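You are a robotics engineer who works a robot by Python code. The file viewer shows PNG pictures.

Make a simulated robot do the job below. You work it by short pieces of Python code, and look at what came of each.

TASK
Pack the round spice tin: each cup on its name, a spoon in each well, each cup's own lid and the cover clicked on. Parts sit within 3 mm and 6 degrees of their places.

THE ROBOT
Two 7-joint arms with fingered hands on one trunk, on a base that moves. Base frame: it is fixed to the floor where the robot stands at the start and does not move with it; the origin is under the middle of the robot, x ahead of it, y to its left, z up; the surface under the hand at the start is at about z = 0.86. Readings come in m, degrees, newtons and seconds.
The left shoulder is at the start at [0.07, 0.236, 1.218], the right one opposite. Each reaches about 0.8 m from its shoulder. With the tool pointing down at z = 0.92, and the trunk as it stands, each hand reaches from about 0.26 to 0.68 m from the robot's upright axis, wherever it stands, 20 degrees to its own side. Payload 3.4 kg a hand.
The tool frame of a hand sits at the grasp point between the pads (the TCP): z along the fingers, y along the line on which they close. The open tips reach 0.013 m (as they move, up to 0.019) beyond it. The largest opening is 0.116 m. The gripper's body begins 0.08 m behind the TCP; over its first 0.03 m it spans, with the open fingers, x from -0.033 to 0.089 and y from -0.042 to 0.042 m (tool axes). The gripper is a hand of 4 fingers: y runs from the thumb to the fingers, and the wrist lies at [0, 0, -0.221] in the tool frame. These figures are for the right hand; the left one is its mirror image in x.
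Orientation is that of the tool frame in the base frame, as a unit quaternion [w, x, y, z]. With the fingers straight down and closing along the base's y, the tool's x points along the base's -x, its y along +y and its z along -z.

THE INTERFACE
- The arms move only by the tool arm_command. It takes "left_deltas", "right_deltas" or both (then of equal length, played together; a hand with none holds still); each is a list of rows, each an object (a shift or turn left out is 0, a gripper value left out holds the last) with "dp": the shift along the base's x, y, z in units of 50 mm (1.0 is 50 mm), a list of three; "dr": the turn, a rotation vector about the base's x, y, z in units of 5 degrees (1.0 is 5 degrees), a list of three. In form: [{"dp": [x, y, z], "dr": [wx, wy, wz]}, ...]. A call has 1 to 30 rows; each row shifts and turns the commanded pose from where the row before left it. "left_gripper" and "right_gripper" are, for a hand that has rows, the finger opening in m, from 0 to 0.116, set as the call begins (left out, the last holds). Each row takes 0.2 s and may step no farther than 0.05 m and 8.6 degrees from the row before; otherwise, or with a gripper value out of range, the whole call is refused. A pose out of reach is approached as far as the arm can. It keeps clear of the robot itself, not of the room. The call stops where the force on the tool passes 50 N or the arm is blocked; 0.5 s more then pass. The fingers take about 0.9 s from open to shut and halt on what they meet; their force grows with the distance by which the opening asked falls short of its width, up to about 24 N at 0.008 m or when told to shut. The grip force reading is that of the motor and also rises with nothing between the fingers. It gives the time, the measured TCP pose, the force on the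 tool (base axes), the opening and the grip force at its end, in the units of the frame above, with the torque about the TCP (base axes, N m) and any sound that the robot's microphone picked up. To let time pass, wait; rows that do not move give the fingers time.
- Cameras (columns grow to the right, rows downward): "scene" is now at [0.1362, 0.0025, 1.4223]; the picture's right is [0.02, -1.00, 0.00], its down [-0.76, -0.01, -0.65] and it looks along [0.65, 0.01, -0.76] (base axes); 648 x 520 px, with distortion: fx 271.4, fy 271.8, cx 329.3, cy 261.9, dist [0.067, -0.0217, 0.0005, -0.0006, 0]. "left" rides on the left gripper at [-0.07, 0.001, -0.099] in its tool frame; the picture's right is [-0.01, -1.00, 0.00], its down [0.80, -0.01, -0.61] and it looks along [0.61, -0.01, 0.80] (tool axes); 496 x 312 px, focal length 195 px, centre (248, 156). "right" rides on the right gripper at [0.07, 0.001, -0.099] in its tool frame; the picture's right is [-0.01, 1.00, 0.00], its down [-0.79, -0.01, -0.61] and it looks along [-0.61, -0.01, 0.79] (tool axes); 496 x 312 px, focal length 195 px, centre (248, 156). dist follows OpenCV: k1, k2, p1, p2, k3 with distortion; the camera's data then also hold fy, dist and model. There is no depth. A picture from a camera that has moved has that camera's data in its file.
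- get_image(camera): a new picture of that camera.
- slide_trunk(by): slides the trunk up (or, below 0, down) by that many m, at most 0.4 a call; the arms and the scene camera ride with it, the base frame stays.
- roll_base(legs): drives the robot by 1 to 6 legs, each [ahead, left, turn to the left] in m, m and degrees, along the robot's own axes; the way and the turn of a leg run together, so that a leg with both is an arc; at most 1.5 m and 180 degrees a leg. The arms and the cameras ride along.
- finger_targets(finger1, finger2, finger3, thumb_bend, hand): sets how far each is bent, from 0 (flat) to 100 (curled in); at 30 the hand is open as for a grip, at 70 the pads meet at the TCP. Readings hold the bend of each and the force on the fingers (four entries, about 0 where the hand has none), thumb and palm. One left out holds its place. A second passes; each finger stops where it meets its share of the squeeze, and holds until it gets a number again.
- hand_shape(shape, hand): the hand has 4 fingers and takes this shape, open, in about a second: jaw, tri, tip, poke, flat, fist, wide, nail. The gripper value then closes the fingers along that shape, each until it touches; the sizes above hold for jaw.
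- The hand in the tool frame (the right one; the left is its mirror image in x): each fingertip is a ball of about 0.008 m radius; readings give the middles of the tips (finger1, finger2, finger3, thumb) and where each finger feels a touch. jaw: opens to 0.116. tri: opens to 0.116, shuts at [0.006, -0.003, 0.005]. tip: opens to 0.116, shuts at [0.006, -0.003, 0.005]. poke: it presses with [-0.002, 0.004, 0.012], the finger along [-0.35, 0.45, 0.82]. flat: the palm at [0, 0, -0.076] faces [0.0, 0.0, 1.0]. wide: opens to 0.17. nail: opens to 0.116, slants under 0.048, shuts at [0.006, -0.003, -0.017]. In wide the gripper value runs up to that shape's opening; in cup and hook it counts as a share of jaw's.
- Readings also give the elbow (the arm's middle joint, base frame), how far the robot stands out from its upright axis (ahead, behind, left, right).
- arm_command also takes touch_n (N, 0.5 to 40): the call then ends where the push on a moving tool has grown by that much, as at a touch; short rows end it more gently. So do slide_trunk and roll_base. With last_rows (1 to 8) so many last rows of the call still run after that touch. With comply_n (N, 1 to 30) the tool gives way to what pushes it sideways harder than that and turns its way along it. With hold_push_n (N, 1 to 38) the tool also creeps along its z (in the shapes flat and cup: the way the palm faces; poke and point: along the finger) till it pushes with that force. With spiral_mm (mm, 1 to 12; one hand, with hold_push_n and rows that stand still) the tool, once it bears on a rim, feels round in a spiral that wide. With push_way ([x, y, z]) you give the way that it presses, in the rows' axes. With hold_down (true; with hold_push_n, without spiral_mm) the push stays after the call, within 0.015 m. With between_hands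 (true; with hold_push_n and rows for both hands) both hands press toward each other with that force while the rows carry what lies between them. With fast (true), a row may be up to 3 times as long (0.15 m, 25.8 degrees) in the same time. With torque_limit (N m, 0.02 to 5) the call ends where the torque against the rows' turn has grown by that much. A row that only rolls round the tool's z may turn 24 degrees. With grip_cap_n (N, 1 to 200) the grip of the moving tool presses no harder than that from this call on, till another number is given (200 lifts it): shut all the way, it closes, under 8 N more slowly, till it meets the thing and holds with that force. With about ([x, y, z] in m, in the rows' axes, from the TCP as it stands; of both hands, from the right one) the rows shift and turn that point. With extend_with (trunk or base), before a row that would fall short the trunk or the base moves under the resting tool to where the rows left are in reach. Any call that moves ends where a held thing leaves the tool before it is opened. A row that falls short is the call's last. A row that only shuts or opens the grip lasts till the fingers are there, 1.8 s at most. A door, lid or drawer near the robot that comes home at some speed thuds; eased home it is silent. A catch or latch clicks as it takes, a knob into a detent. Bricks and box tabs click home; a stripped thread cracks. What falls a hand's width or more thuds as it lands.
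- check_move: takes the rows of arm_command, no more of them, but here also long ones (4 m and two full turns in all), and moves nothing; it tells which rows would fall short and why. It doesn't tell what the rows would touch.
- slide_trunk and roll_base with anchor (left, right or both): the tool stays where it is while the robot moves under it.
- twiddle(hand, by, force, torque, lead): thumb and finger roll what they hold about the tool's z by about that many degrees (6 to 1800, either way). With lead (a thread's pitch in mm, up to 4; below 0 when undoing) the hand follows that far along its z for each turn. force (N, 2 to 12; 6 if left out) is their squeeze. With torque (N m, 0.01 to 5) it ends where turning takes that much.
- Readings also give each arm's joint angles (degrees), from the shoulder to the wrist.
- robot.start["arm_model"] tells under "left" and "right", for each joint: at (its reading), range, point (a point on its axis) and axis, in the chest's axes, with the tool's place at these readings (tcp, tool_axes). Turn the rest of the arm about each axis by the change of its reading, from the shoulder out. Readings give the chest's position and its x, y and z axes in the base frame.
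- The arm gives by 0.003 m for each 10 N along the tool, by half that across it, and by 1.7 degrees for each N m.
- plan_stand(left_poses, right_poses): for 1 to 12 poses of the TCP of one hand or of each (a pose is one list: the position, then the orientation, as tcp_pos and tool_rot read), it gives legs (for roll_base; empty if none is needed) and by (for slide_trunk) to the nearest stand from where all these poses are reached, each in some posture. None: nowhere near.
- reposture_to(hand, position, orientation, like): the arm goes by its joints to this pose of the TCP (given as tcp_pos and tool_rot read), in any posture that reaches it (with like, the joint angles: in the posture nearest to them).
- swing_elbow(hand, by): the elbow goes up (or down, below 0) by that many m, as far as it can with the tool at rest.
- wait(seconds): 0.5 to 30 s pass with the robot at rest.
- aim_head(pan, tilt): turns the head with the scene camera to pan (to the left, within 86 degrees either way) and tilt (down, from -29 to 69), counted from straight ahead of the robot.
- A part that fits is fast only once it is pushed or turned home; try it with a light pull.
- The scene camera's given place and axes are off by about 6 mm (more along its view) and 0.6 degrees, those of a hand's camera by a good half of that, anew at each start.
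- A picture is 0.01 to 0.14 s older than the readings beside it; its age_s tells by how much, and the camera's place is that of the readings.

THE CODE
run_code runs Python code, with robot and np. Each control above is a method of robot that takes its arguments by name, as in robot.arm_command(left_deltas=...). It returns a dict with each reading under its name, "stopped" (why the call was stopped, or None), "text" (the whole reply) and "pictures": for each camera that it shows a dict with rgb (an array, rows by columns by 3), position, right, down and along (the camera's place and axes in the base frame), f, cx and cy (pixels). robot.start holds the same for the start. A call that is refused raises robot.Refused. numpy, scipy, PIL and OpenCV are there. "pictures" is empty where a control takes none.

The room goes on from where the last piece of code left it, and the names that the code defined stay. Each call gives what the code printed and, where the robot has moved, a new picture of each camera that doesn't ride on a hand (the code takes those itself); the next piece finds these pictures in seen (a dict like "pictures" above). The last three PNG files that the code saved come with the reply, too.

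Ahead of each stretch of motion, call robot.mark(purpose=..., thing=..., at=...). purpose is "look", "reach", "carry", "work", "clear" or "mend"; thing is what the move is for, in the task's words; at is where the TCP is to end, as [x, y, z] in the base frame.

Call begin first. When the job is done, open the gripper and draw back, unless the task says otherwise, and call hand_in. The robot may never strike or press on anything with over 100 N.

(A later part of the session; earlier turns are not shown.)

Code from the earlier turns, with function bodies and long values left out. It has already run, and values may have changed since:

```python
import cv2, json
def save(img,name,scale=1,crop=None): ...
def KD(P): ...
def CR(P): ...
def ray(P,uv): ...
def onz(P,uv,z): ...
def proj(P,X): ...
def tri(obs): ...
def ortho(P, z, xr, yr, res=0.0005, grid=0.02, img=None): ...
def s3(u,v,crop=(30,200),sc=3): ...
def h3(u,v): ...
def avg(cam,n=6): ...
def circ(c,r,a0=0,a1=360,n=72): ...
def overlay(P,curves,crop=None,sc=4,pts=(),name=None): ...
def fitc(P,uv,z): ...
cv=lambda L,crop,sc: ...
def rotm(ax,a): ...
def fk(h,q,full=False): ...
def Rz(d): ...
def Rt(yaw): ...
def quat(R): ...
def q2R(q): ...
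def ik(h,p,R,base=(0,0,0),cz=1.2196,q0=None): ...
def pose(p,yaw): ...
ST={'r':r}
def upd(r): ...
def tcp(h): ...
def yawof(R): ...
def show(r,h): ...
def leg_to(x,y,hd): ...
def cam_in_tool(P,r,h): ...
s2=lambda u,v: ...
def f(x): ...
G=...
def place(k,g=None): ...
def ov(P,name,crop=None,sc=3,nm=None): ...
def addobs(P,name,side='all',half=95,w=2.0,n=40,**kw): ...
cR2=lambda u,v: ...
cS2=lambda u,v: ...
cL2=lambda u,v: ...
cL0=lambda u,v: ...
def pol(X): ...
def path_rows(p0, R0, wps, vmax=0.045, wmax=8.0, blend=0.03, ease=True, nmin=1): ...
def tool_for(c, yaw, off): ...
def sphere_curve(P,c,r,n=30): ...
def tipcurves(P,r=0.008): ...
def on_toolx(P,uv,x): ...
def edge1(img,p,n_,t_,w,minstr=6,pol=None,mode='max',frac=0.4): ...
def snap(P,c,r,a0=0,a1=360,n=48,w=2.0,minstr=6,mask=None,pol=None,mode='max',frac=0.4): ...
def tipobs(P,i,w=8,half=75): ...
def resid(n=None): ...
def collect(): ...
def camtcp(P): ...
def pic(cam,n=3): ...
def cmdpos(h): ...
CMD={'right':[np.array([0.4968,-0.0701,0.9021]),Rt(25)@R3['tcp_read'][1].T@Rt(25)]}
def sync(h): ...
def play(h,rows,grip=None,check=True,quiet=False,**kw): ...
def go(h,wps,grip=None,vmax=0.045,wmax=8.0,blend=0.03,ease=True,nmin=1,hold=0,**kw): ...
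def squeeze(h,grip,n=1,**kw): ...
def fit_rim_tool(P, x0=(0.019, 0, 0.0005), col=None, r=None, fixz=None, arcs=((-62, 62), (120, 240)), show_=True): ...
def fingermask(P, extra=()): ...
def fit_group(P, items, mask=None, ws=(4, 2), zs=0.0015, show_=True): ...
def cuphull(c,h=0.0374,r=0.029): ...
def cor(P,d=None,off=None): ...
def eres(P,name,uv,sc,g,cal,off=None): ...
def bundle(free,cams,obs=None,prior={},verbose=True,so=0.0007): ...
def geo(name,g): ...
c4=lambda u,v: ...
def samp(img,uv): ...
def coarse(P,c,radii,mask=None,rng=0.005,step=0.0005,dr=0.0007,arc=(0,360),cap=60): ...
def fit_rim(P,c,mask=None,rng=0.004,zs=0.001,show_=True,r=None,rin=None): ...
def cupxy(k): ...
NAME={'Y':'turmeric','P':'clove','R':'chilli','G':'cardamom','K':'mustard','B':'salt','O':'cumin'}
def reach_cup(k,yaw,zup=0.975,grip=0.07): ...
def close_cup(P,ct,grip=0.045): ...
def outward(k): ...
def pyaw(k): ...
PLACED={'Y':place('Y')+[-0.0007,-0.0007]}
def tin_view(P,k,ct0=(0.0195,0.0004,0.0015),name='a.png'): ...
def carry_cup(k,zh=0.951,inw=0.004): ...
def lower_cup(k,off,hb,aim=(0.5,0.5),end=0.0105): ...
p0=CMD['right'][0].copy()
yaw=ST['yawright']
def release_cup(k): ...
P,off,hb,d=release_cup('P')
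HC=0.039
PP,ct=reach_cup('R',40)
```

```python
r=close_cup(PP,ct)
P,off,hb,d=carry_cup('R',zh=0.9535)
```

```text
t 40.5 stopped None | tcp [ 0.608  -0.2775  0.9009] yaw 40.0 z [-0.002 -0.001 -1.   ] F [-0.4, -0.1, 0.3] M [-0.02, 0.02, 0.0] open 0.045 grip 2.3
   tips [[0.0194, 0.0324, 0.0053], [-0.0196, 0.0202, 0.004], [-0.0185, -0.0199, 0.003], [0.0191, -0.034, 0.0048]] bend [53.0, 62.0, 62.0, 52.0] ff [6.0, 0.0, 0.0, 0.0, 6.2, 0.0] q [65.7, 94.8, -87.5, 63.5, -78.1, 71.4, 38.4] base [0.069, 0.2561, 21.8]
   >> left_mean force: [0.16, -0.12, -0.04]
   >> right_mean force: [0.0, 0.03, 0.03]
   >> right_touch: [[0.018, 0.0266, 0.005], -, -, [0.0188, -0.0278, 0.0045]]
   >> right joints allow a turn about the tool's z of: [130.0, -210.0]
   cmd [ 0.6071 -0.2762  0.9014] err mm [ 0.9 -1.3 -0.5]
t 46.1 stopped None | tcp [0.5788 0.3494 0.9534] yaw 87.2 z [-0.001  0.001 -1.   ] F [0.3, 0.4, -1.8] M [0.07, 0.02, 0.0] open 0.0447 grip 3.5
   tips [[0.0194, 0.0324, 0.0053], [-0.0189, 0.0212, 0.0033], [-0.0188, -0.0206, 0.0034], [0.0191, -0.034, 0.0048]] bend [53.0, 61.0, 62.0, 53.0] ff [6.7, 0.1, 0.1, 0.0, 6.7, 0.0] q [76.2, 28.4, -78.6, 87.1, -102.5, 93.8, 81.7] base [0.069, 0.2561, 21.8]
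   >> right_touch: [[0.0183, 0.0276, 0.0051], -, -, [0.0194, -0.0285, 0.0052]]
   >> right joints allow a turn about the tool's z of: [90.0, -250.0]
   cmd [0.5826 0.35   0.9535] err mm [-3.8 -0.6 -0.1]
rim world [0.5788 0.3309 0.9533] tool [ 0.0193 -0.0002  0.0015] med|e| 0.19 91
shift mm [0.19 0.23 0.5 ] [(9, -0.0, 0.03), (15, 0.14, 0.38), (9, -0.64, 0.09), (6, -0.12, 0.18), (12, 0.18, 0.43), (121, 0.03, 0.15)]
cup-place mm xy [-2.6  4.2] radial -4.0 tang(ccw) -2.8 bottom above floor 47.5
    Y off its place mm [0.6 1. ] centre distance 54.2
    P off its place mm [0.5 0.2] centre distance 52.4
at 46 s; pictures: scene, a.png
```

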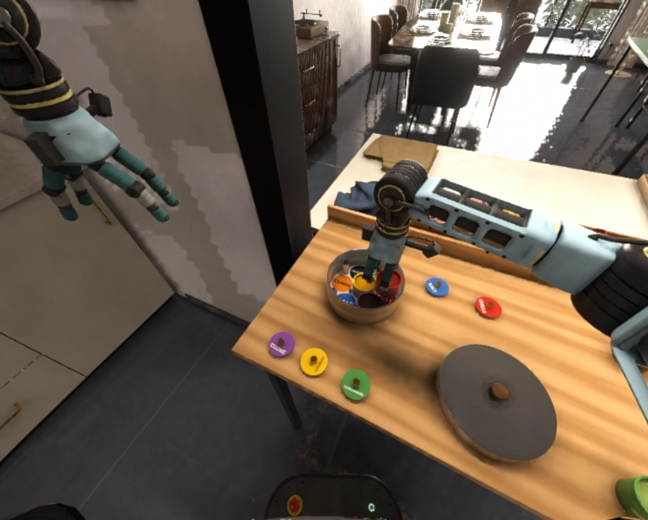

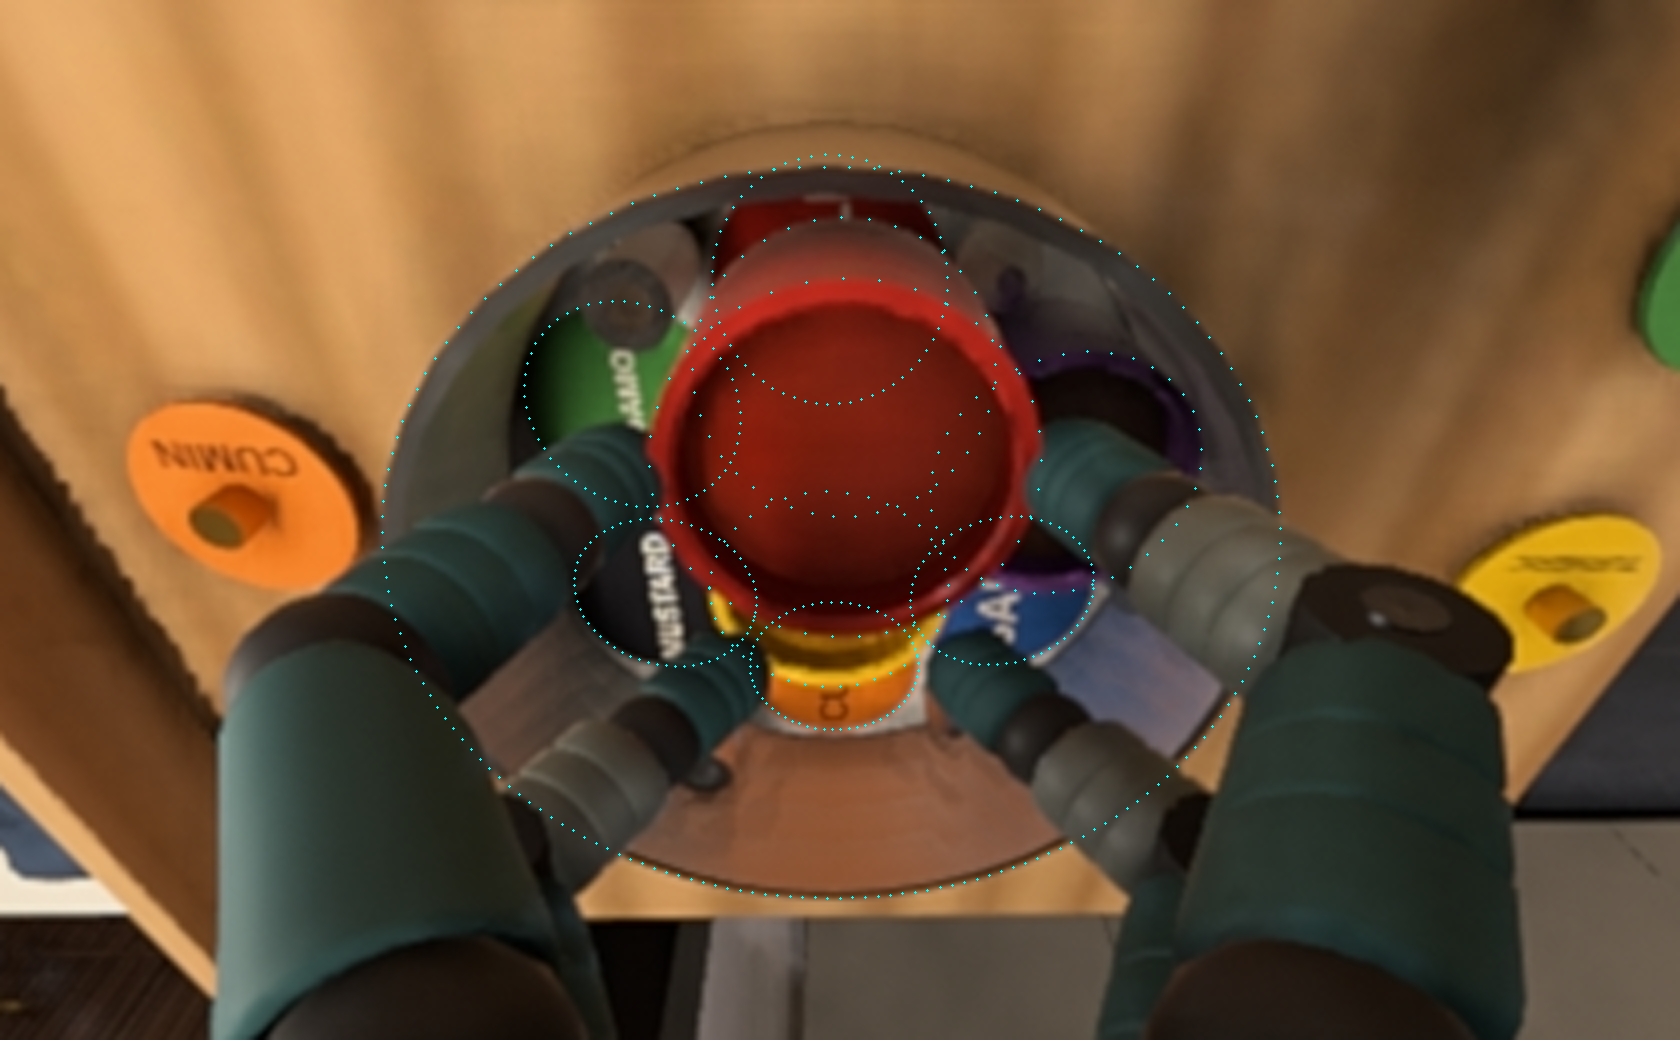

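```python
def cmd_off(k,P,ct):
    p,R=CMD['right']; return (p+R@np.array(ct))[:2]-place(k)
def approach_cup(k,off,hb,aim,wv=0.55,to=0.0415):
    u_=outward(k); t_=np.array([-u_[1],u_[0]]); p,R=P['tcp']; ct=R.T@(fit_rim(P,p+R@[0.0195,0.0003,0.0015],fingermask(P),rng=0.003,show_=False)-p)
    oc=cmd_off(k,P,ct); print('cmd-based off',(oc*1000).round(1),'vision',(off*1000).round(1))
    o=wv*off+(1-wv)*oc
    dxy=np.r_[(aim[0]*u_+aim[1]*t_)/1000-o,0]; p0=CMD['right'][0].copy(); yaw=ST['yawright']
    r=go('right',[(p0+dxy+[0,0,-(hb-to)],yaw)],vmax=0.004,ease=False)
    Q=pic('right'); return (Q,)+tin_view(Q,k)
P,off,hb,d=approach_cup('R',off,hb,(0.6,-0.1))
```

```text
cmd-based off [0.8 4.2] vision [-2.6  4.2]
t 47.1 stopped None | tcp [0.5815 0.3445 0.9479] yaw 87.2 z [-0.001  0.001 -1.   ] F [-1.1, 0.0, -0.7] M [-0.01, 0.01, 0.0] open 0.0455 grip 2.1
   tips [[0.0194, 0.0324, 0.0053], [-0.019, 0.0236, 0.0024], [-0.019, -0.022, 0.0034], [0.0191, -0.034, 0.0048]] bend [53.0, 60.0, 61.0, 52.0] ff [5.1, 0.0, 0.1, 0.0, 5.1, 0.0] q [75.6, 29.3, -78.8, 87.4, -102.8, 93.1, 81.1] base [0.069, 0.2561, 21.8]
   >> right_touch: [[0.0182, 0.0266, 0.0058], -, -, [0.0188, -0.0283, 0.0055]]
   >> right joints allow a turn about the tool's z of: [90.0, -250.0]
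   cmd [0.5836 0.3452 0.9475] err mm [-2.1 -0.7  0.4]
rim world [0.5805 0.325  0.9467] tool [0.0192 0.0001 0.0017] med|e| 0.20 93
shift mm [ 0.15 -0.92  0.08] [(11, 0.02, 0.11), (22, 0.17, 0.32), (7, -0.59, 0.04), (12, 0.08, 0.87), (112, 0.02, 0.13)]
cup-place mm xy [-0.8 -0.7] radial 0.7 tang(ccw) -0.7 bottom above floor 41.3
    Y off its place mm [0.3 0.7] centre distance 58.6
    P off its place mm [0.6 0.3] centre distance 56.6
at 47 s; pictures: scene, a.png
```

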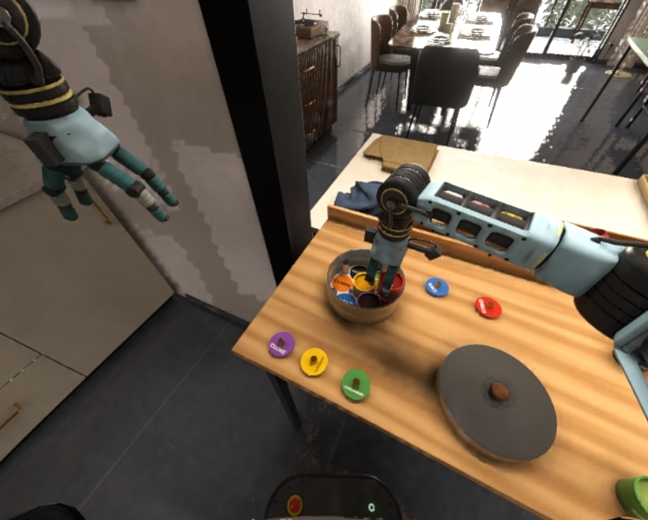

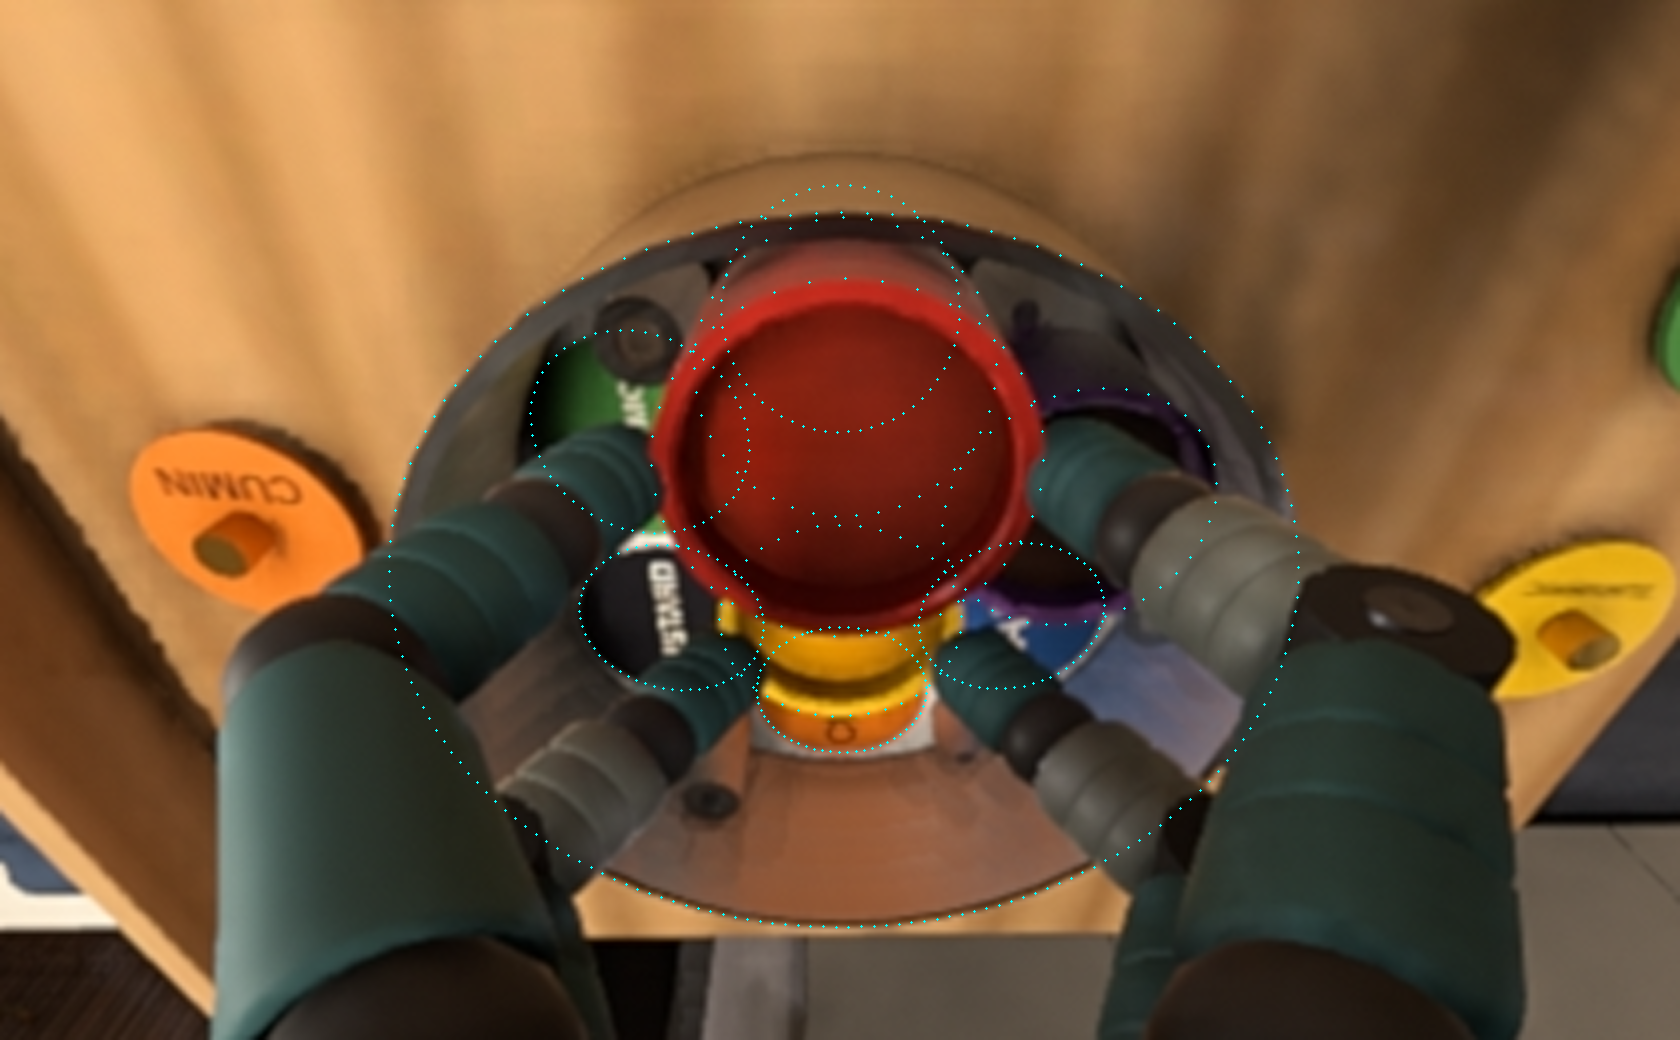

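```python
def sink_cup(k,hb,d0=(0,0),d1=(0,0),end=0.0103):
    # d0: shift (radial, tangential, mm) before entering; d1: total shift by the end
    u_=outward(k); t_=np.array([-u_[1],u_[0]]); f=lambda d:np.r_[(d[0]*u_+d[1]*t_)/1000,0]
    p0=CMD['right'][0].copy(); yaw=ST['yawright']
    rows=[{'dp':((f(d0)+[0,0,-0.001])/0.05).tolist()}]; n=int(np.ceil((hb-end-0.001)/0.0045))
    for i in range(n): rows.append({'dp':(((f(d1)-f(d0))/(n-2)*(i>=2)+[0,0,-(hb-end-0.001)/n])/0.05).tolist()})
    r=play('right',rows,touch_n=4)
    Q=pic('right'); return (Q,)+tin_view(Q,k)
P,off,hb,d=sink_cup('R',hb,(0,0),(0.0,-0.8))
```

```text
resync [-0.0012  0.     -0.    ]
t 49.4 stopped None | tcp [0.5831 0.3447 0.9164] yaw 87.2 z [-0.001  0.001 -1.   ] F [-1.2, -0.2, -0.2] M [0.02, 0.01, 0.0] open 0.0471 grip 7.5
   tips [[0.0194, 0.0324, 0.0053], [-0.019, 0.0249, 0.0041], [-0.0193, -0.0239, 0.0029], [0.0191, -0.034, 0.0048]] bend [53.0, 59.0, 59.0, 52.0] ff [6.0, 0.7, 0.0, 0.1, 5.9, 0.0] q [73.0, 28.7, -80.5, 85.5, -105.0, 89.7, 80.1] base [0.069, 0.2561, 21.8]
   >> right_touch: [[0.0179, 0.0274, 0.0047], [-0.0238, 0.026, 0.0119], -, [0.0188, -0.0281, 0.0052]]
   >> right joints allow a turn about the tool's z of: [90.0, -250.0]
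   cmd [0.5816 0.3453 0.9165] err mm [ 1.5 -0.6 -0.1]
rim world [0.5822 0.3248 0.9158] tool [ 0.0193 -0.0002  0.0015] med|e| 0.14 78
shift mm [ 0.29 -0.97 -1.38] [(22, -0.83, 0.64), (10, -1.04, 0.37), (11, 0.89, 0.15), (92, -0.01, 0.22)]
cup-place mm xy [ 0.8 -0.8] radial 0.8 tang(ccw) 0.8 bottom above floor 11.9
    Y off its place mm [-1.4  0.8] centre distance 58.7
    P off its place mm [ 2.4 -0. ] centre distance 56.2
at 50 s; pictures: scene, a.png
```

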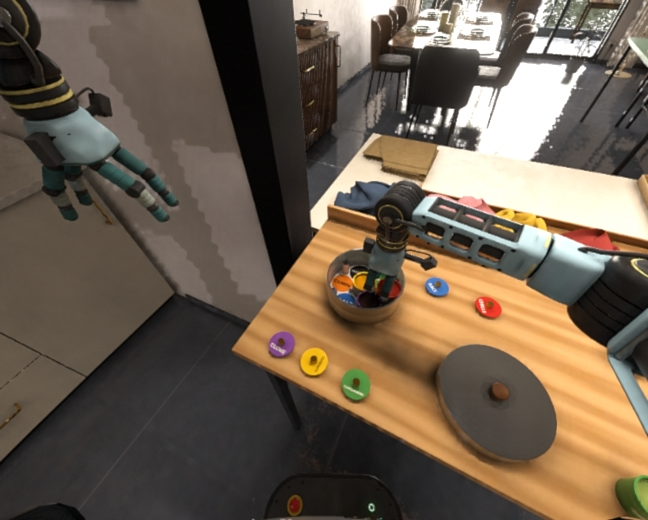

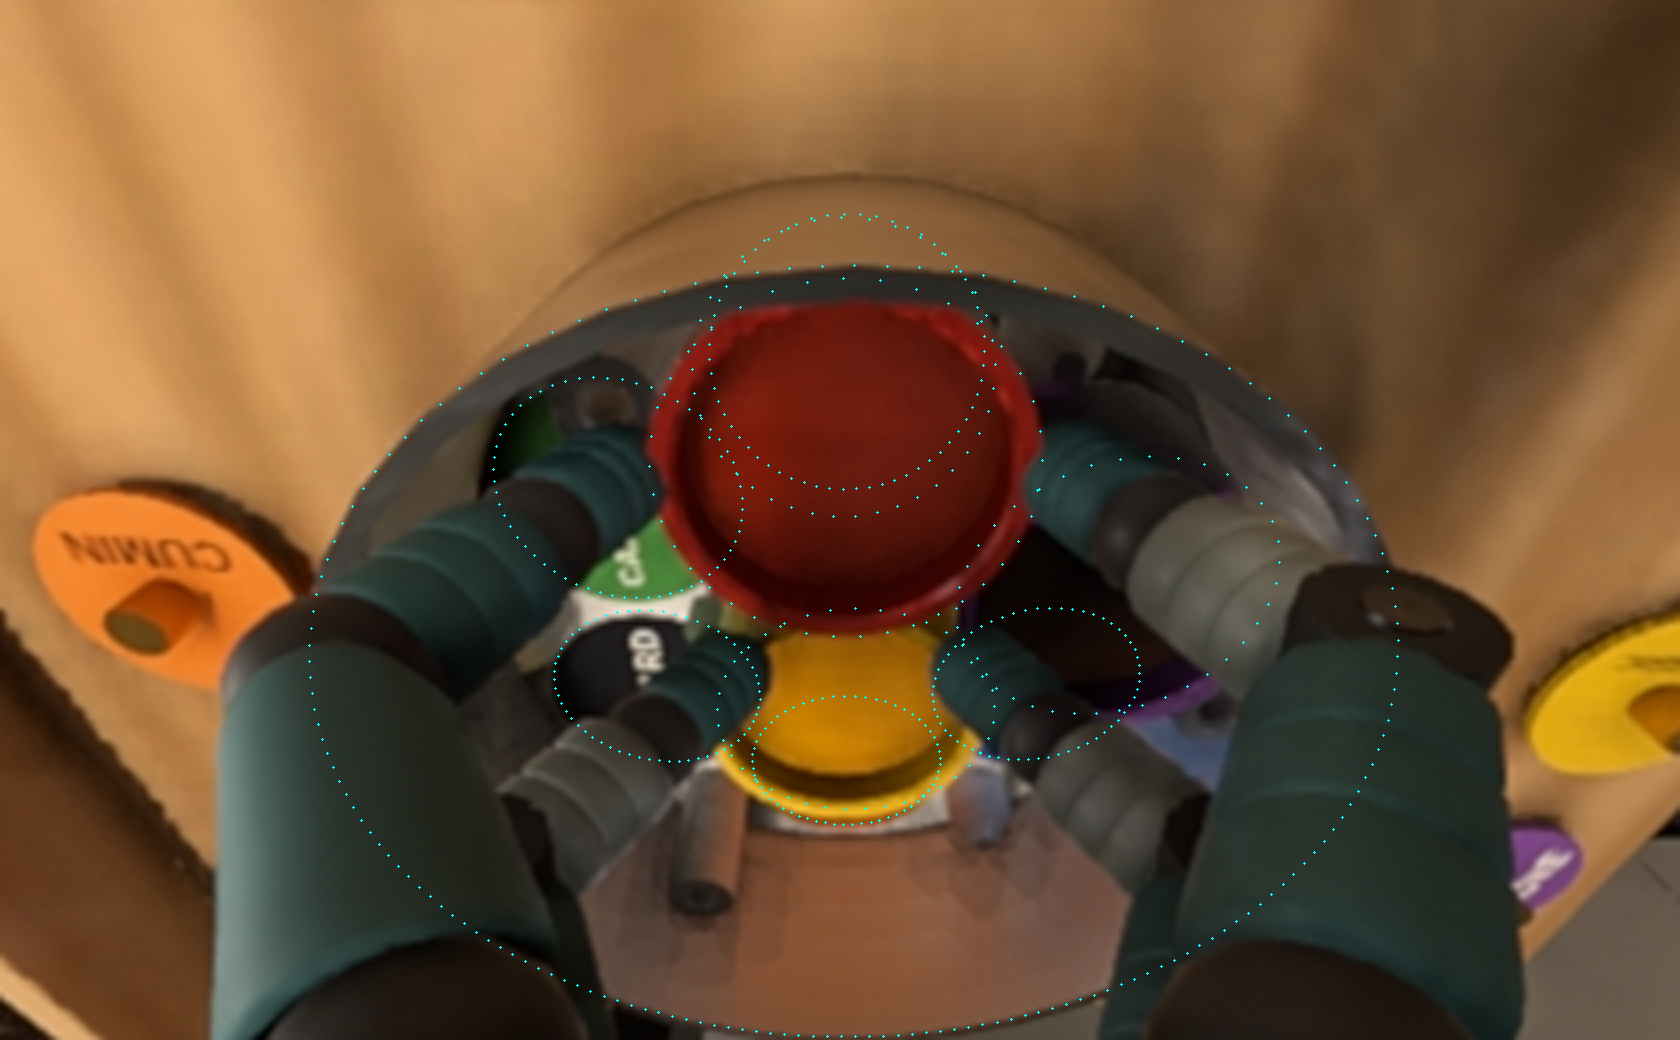

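```python
P,off,hb,d=release_cup('R')
```

```text
t 51.1 stopped None | tcp [0.585  0.3436 0.9161] yaw 87.4 z [ 0.003 -0.003 -1.   ] F [1.9, -3.6, 1.1] M [-0.06, 0.01, 0.17] open 0.0668 grip 0.1
   tips [[0.0196, 0.0444, 0.004], [-0.0182, 0.0399, 0.0041], [-0.0195, -0.0404, 0.0043], [0.0188, -0.0409, 0.0047]] bend [45.0, 48.0, 47.0, 46.0] ff [3.4, 0.1, 0.1, 0.0, 0.0, 0.0] q [73.1, 28.7, -80.5, 85.3, -105.0, 89.9, 79.7] base [0.069, 0.256, 21.8]
   >> left_mean force: [-0.05, 0.14, -0.09]
   >> right_mean force: [0.75, -1.36, -0.04]
   >> right_touch: [[0.0144, 0.0487, 0.0119], -, -, -]
   >> right joints allow a turn about the tool's z of: [90.0, -250.0]
   cmd [0.5816 0.3453 0.9165] err mm [ 3.4 -1.7 -0.4]
rim world [0.5818 0.3258 0.9061] tool [0.0182 0.0009 0.0114] med|e| 0.19 105
shift mm [-0.5  -0.35 -0.82] [(24, -0.25, 1.2), (18, -0.76, 0.59), (6, 0.86, 0.07), (18, 0.95, 0.31), (91, 0.01, 0.26)]
cup-place mm xy [ 1.1 -0.4] radial 0.3 tang(ccw) 1.1 bottom above floor 1.6
    Y off its place mm [ 0.9 -0.3] centre distance 57.3
    P off its place mm [-2.1  1.3] centre distance 60.8
at 52 s; pictures: scene, a.png
```

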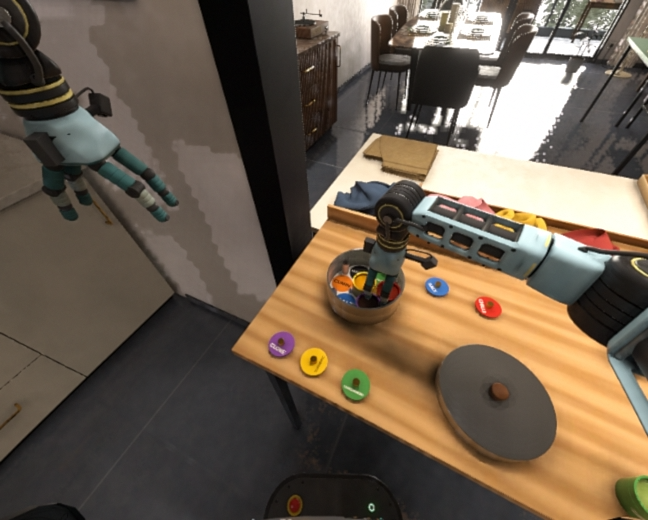

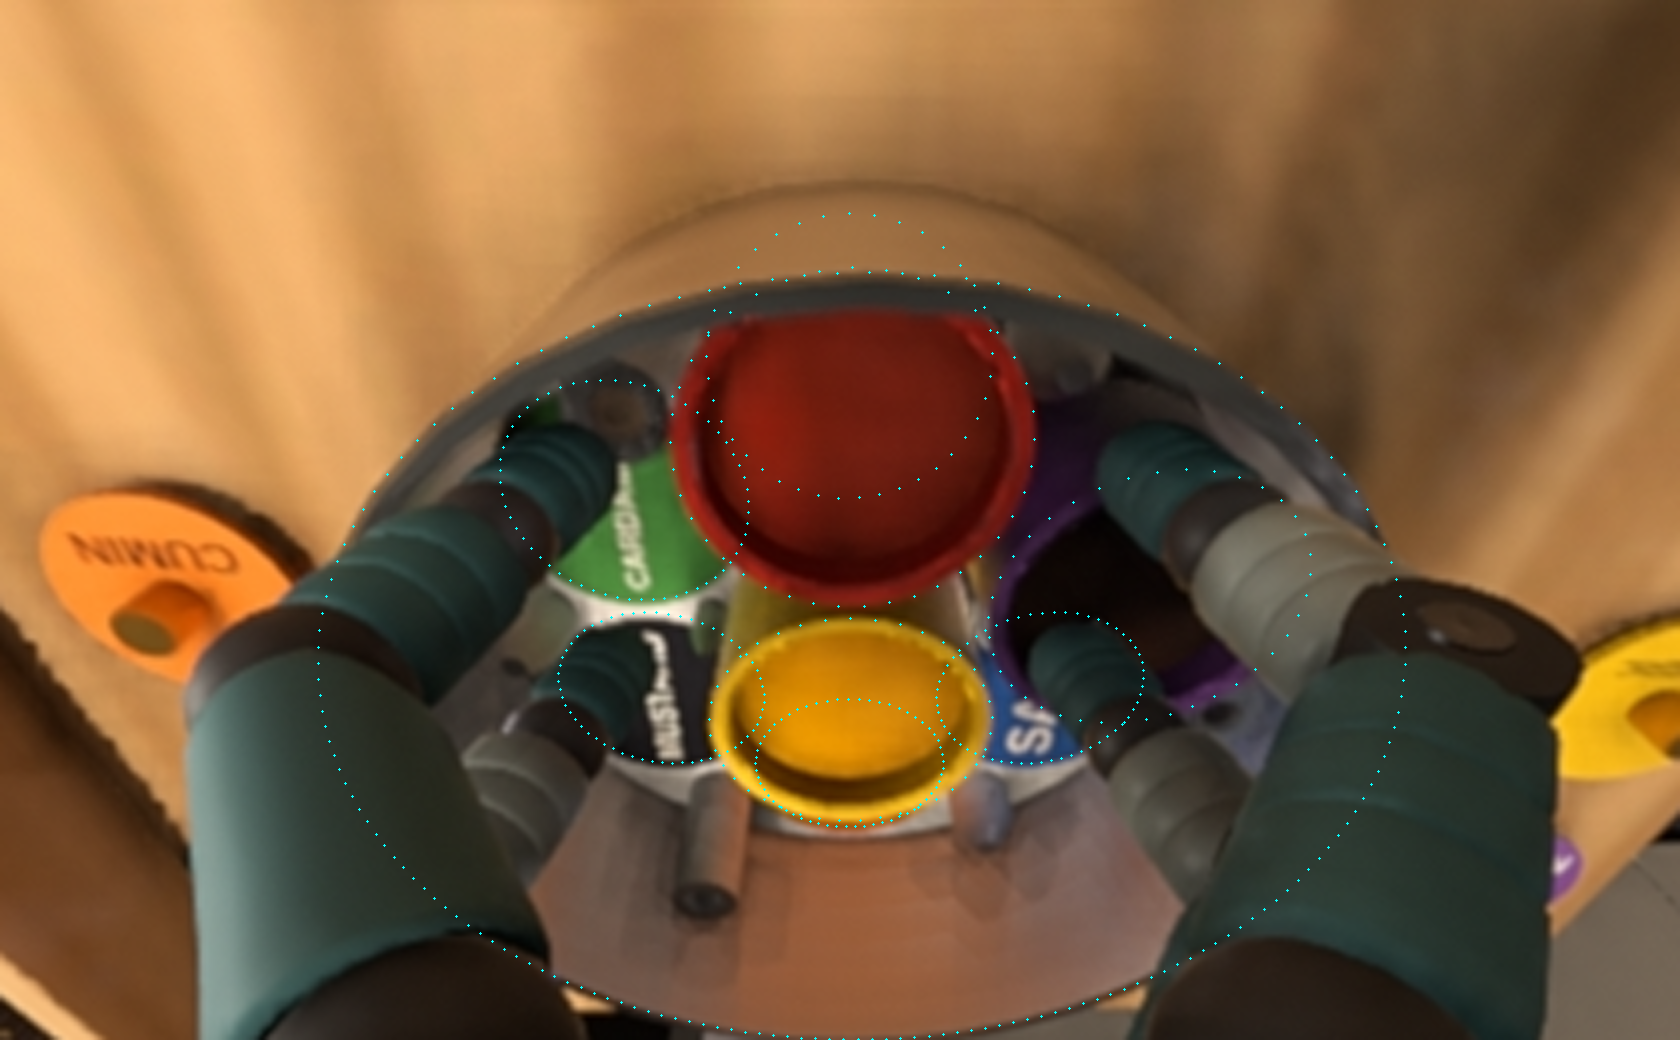

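```python
p0=CMD['right'][0].copy(); yaw=ST['yawright']
r=go('right',[(p0+[0,0,0.012],yaw),(p0+[0,0,0.055],yaw)],vmax=0.02)
def tin_check(P,name='a.png',crop=(60,0,440,240),sc=4):
    zr=G['zf']+HC; m1=fingermask(P) if P['cam']!='scene' else None
    hulls=[cuphull(np.r_[xy,zr]) for xy in PLACED.values()]; m=fingermask(P,hulls)
    Q=cor(P); H,W=m.shape; inside=np.zeros((H,W),np.uint8); X=circ(np.array([G['tx'],G['ty'],G['zr']]),G['rr']-0.005,n=120); u=proj(Q,X); u=u[abs(u).max(1)<5000]
    cv2.fillPoly(inside,[u.round().astype(np.int32)],1); md=m|(1-inside)
    d=fit_group(P,[(*geo('D'+j,G),{'mask':md}) for j in 'KOBPRG' if j not in PLACED]+[(*geo('rim',G),{'n':200,'mask':m1})])
    cur=[circ(geo('rim',G)[0]+d,G['rr'],n=160)]
    for j in PLACED:
        cj=fit_rim(P,np.r_[place(j)+d[:2],zr+d[2]],m1|(1-inside),rng=0.003,zs=0.0006,show_=False); cur.append(circ(np.r_[place(j)+d[:2],zr+d[2]],G['rC'],n=40))
        print('   ',j,'off its place mm',((cj-np.r_[place(j),zr]-d)*1000).round(1))
    overlay(Q,cur,crop,sc,name=name); return d
P=pic('right'); d=tin_check(P)
S=pic('scene',6); save(S['rgb'],'b.png',10,(320,230,420,330))
```

```text
t 53.4 stopped None | tcp [0.5822 0.346  0.9741] yaw 87.1 z [ 0.  0. -1.] F [-0.2, -0.1, -0.2] M [0.02, 0.02, -0.01] open 0.0661 grip 0.1
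   tips [[0.0182, 0.0413, 0.0043], [-0.0182, 0.0399, 0.0041], [-0.0195, -0.0404, 0.0043], [0.0188, -0.0409, 0.0047]] bend [47.0, 48.0, 47.0, 46.0] ff [0.0, 0.0, 0.0, 0.0, 0.0, 0.0] q [77.8, 29.0, -77.4, 87.4, -101.1, 95.9, 81.1] base [0.069, 0.2561, 21.8]
   >> right joints allow a turn about the tool's z of: [90.0, -250.0]
   cmd [0.5816 0.3453 0.9715] err mm [0.6 0.7 2.6]
shift mm [ 0.34 -0.24  0.72] [(37, -0.25, 0.2), (33, 0.12, 0.25), (23, -0.07, 0.2), (28, 0.03, 0.16), (125, -0.0, 0.1)]
    Y off its place mm [ 0.8 -0.7  2.7]
    P off its place mm [-1.3  0.7  0.4]
    R off its place mm [ 0.9 -0.7  1. ]
at 53 s; pictures: scene, a.png, b.png
```

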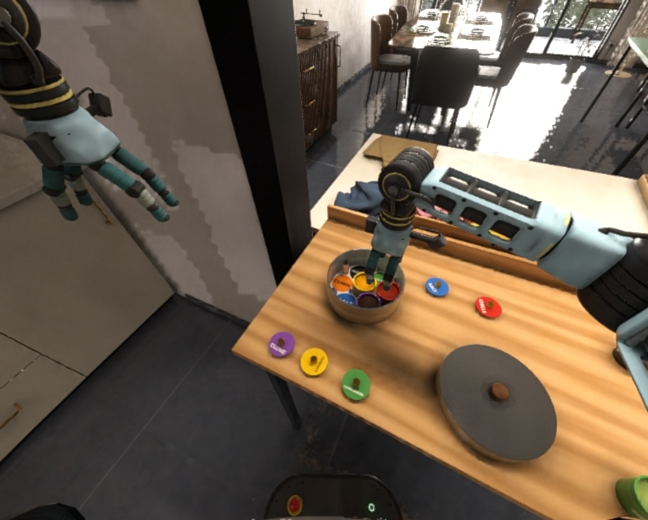

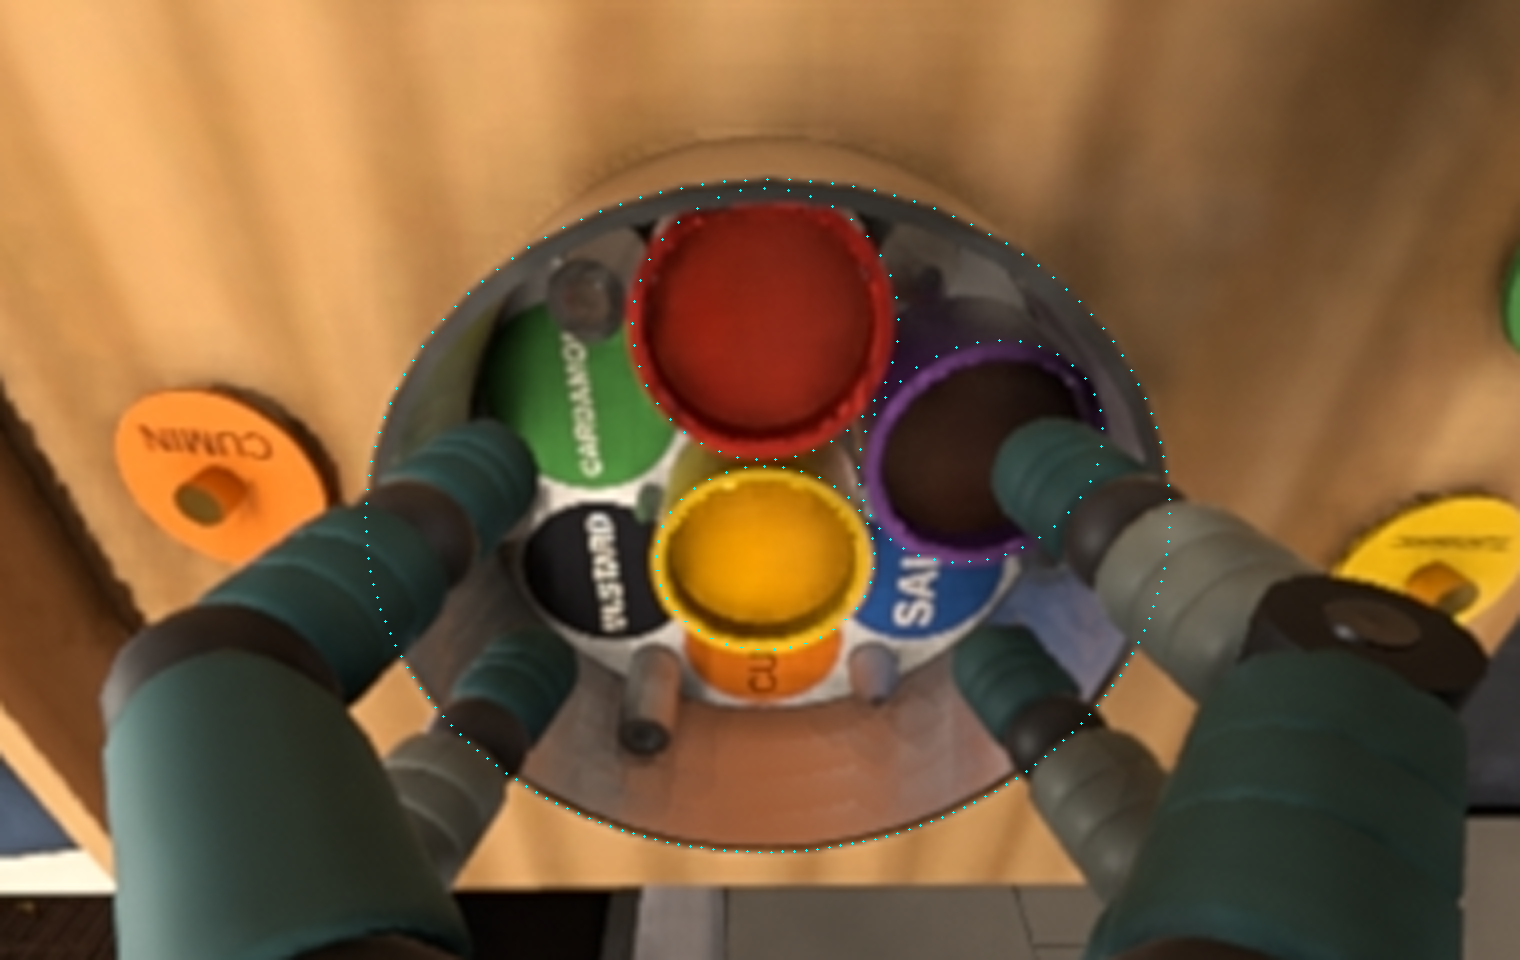

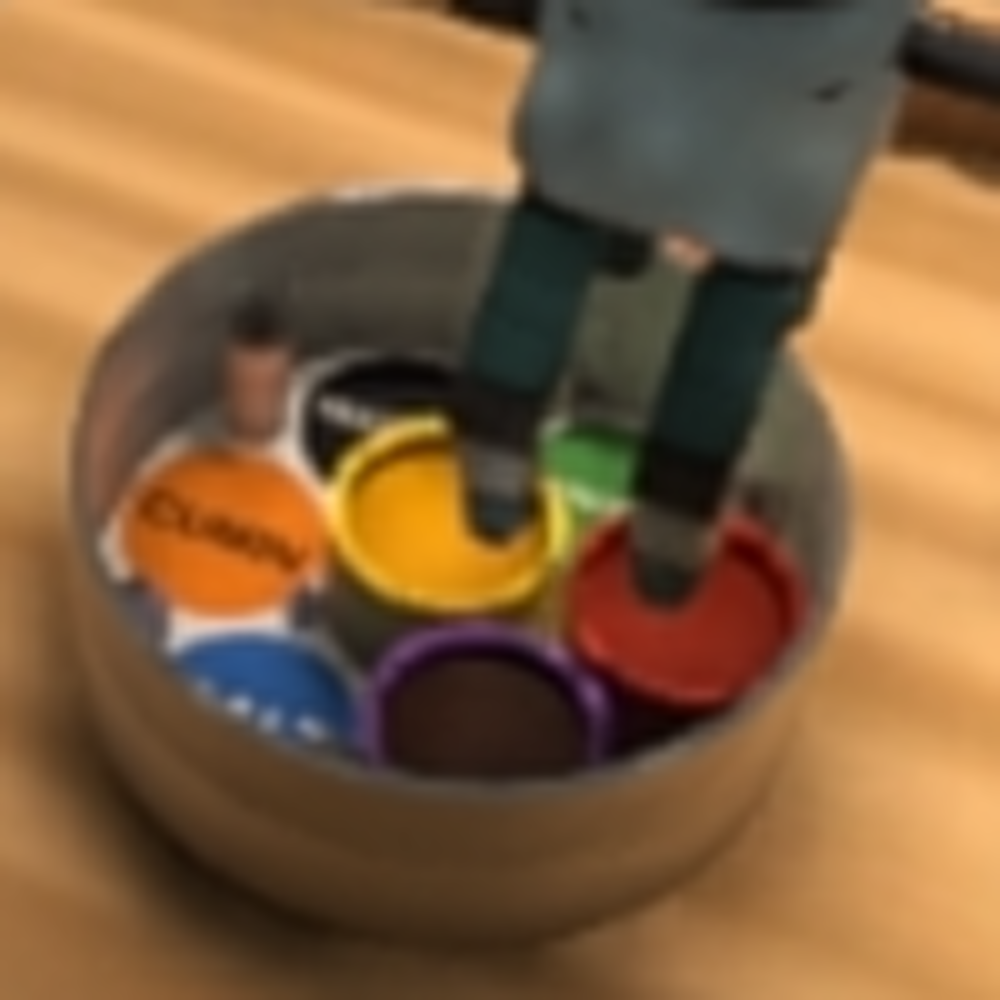

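```python
def reach_cup(k,yaw,zup=0.975,grip=0.07,via=None):
    p0=CMD['right'][0]; y0=ST['yawright']; pt=tool_for(cupxy(k),yaw,[0.019,0]); zg=G['zc']+0.0012
    robot.mark(purpose='reach',thing=NAME[k]+' cup',at=[*pt,zg])
    w=[([p0[0],p0[1],zup],y0)] if p0[2]<zup-0.01 else []
    if via: w+=via
    r=go('right',w+[([*pt,zup-0.01],yaw),([*pt,zg],yaw)],grip=grip,blend=0.035)
    P=pic('right'); p,R=P['tcp']
    c=fit_rim(P,np.r_[cupxy(k),G['zc']],fingermask(P),rng=0.005)
    overlay(cor(P),[circ(c,G['rC'],n=40),circ(c-[0,0,HC],0.0275,n=40)]+tipcurves(P),(110,20,400,240),4,name='a.png')
    return P,R.T@(c-p)
def release_cup(k):
    robot.mark(purpose='clear',thing=NAME[k]+' cup',at=[*CMD['right'][0][:2],0.975])
    r=play('right',[{'dp':[0,0,0.001/0.05]},{'dp':[0,0,0.0015/0.05]},{'dp':[0,0,0]}],0.062,check=False); PLACED[k]=place(k)
    P=pic('right'); p,R=P['tcp']
    return (P,)+tin_view(P,k,ct0=R.T@(np.r_[place(k),G['zf']+HC]-p))
PP,ct=reach_cup('G',115,via=[([0.47,0.10,0.972],100)])
```

```text
Traceback (most recent call last):
  File "code36", line 16, in <module>
    PP,ct=reach_cup('G',115,via=[([0.47,0.10,0.972],100)])
          ~~~~~~~~~^^^^^^^^^^^^^^^^^^^^^^^^^^^^^^^^^^^^^^^
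  File "code36", line 6, in reach_cup
    r=go('right',w+[([*pt,zup-0.01],yaw),([*pt,zg],yaw)],grip=grip,blend=0.035)
  File "code19", line 27, in go
    r=play(h,rows,grip,**kw)
  File "code19", line 9, in play
    if 'every row is in reach' not in c['text']: raise RuntimeError(c['text'])
                                                 ^^^^^^^^^^^^^^^^^^^^^^^^^^^^^
RuntimeError: right hand would fall short: row 8, 9, 10, 11, 12 (row 8: joint 4 at its end (1 is at the shoulder); short by 0.006 m and 0.0 degrees; another posture of the arm reaches the last pose; with extend_with the robot looks for a place from which the rows are in reach)
right fingertips at the last pose, as now bent (base frame): [[0.344, -0.13, 0.897], [0.329, -0.096, 0.897], [0.402, -0.061, 0.897], [0.418, -0.096, 0.897]]
at 53 s; pictures: scene
```

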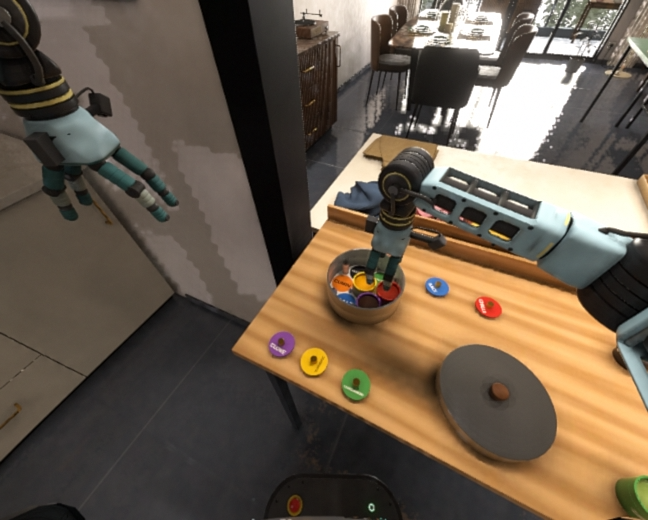

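```python
def chk(h,wps,start=None,**kw):
    p0,R0_=CMD[h]; ST['yaw']=ST.get('yaw'+h,yawof(R0_))
    rows,end=path_rows(p0,R0_,wps,**kw)
    return len(rows),robot.check_move(**{h+'_deltas':rows})['text'].split('\n')[0]
for yaw in (115,90,70,50):
    pt=tool_for(cupxy('G'),yaw,[0.019,0])
    print(yaw,chk('right',[([0.50,-0.02,0.965],(87+yaw)/2),([*pt,0.945],yaw),([*pt,0.9016],yaw)],blend=0.035))
    print('   and back',chk('right',[([0.50,-0.02,0.965],(87+yaw)/2),([*pt,0.945],yaw),([*pt,0.9016],yaw),([*pt,0.965],yaw),([0.5,-0.02,0.985],yaw+15)],blend=0.02,vmax=0.05))
```

```text
115 (14, 'right hand would fall short: row 12 (row 12: joint 4 at its end (1 is at the shoulder); short by 0.009 m and 1.0 degrees; another posture of the arm reaches the last pose; with extend_with the robot looks for a place from which the rows are in reach)')
   and back (17, 'right hand would fall short: row 11, 13 (row 11: joint 4 at its end (1 is at the shoulder); short by 0.006 m and 1.0 degrees; another posture of the arm reaches the last pose; with extend_with the robot looks for a place from which the rows are in reach)')
90 (14, 'every row is in reach')
   and back (16, 'right hand would fall short: row 11 (row 11: joint 4 at its end (1 is at the shoulder); short by 0.012 m and 0.0 degrees; another posture of the arm reaches the last pose; with extend_with the robot looks for a place from which the rows are in reach)')
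70 (14, 'every row is in reach')
   and back (16, 'every row is in reach')
50 (14, 'every row is in reach')
   and back (16, 'every row is in reach')
at 53 s; pictures: scene
```

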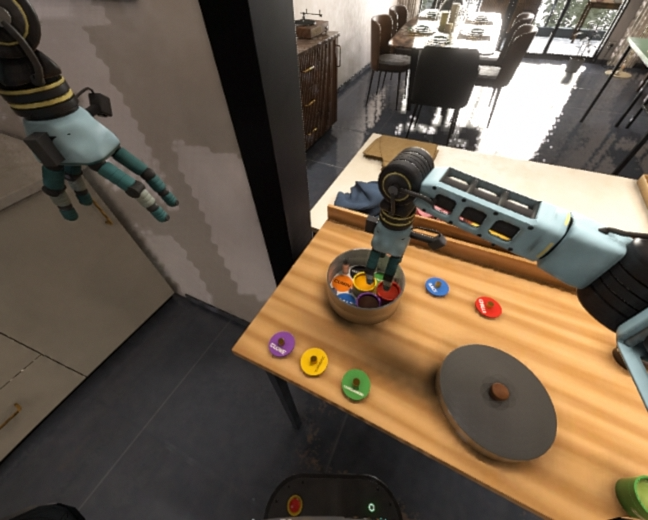

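```python
def reach_cup(k,yaw,zup=0.975,grip=0.07,via=None,za=0.95):
    p0=CMD['right'][0]; y0=ST['yawright']; pt=tool_for(cupxy(k),yaw,[0.019,0]); zg=G['zc']+0.0012
    robot.mark(purpose='reach',thing=NAME[k]+' cup',at=[*pt,zg])
    w=[([p0[0],p0[1],zup],y0)] if p0[2]<zup-0.01 else []
    if via: w+=via
    r=go('right',w+[([*pt,za],yaw),([*pt,zg],yaw)],grip=grip,blend=0.03)
    P=pic('right'); p,R=P['tcp']
    c=fit_rim(P,np.r_[cupxy(k),G['zc']],fingermask(P),rng=0.005)
    overlay(cor(P),[circ(c,G['rC'],n=40),circ(c-[0,0,HC],0.0275,n=40)]+tipcurves(P),(110,20,400,240),4,name='a.png')
    return P,R.T@(c-p)
PP,ct=reach_cup('G',65,via=[([0.50,-0.02,0.965],72)])
```

```text
t 57.8 stopped None | tcp [ 0.3926 -0.0944  0.9006] yaw 65.1 z [-0.001 -0.003 -1.   ] F [0.4, 0.1, 0.0] M [-0.01, 0.0, 0.0] open 0.0699 grip 0.0
   tips [[0.0195, 0.0432, 0.0038], [-0.0192, 0.0425, 0.0035], [-0.0192, -0.043, 0.0045], [0.0191, -0.0431, 0.0051]] bend [46.0, 46.0, 46.0, 45.0] ff [0.0, 0.0, 0.1, 0.0, 0.1, 0.0] q [65.9, 134.5, -100.2, 140.5, -100.9, 59.6, 54.0] base [0.069, 0.2561, 21.8]
   >> right joints allow a turn about the tool's z of: [120.0, -230.0]
   cmd [ 0.3884 -0.096   0.9016] err mm [ 4.2  1.6 -1. ]
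rim world [ 0.3804 -0.1142  0.9001] tool [0.0219 0.0043 0.0007] med|e| 0.13 119
at 58 s; pictures: scene, a.png
```

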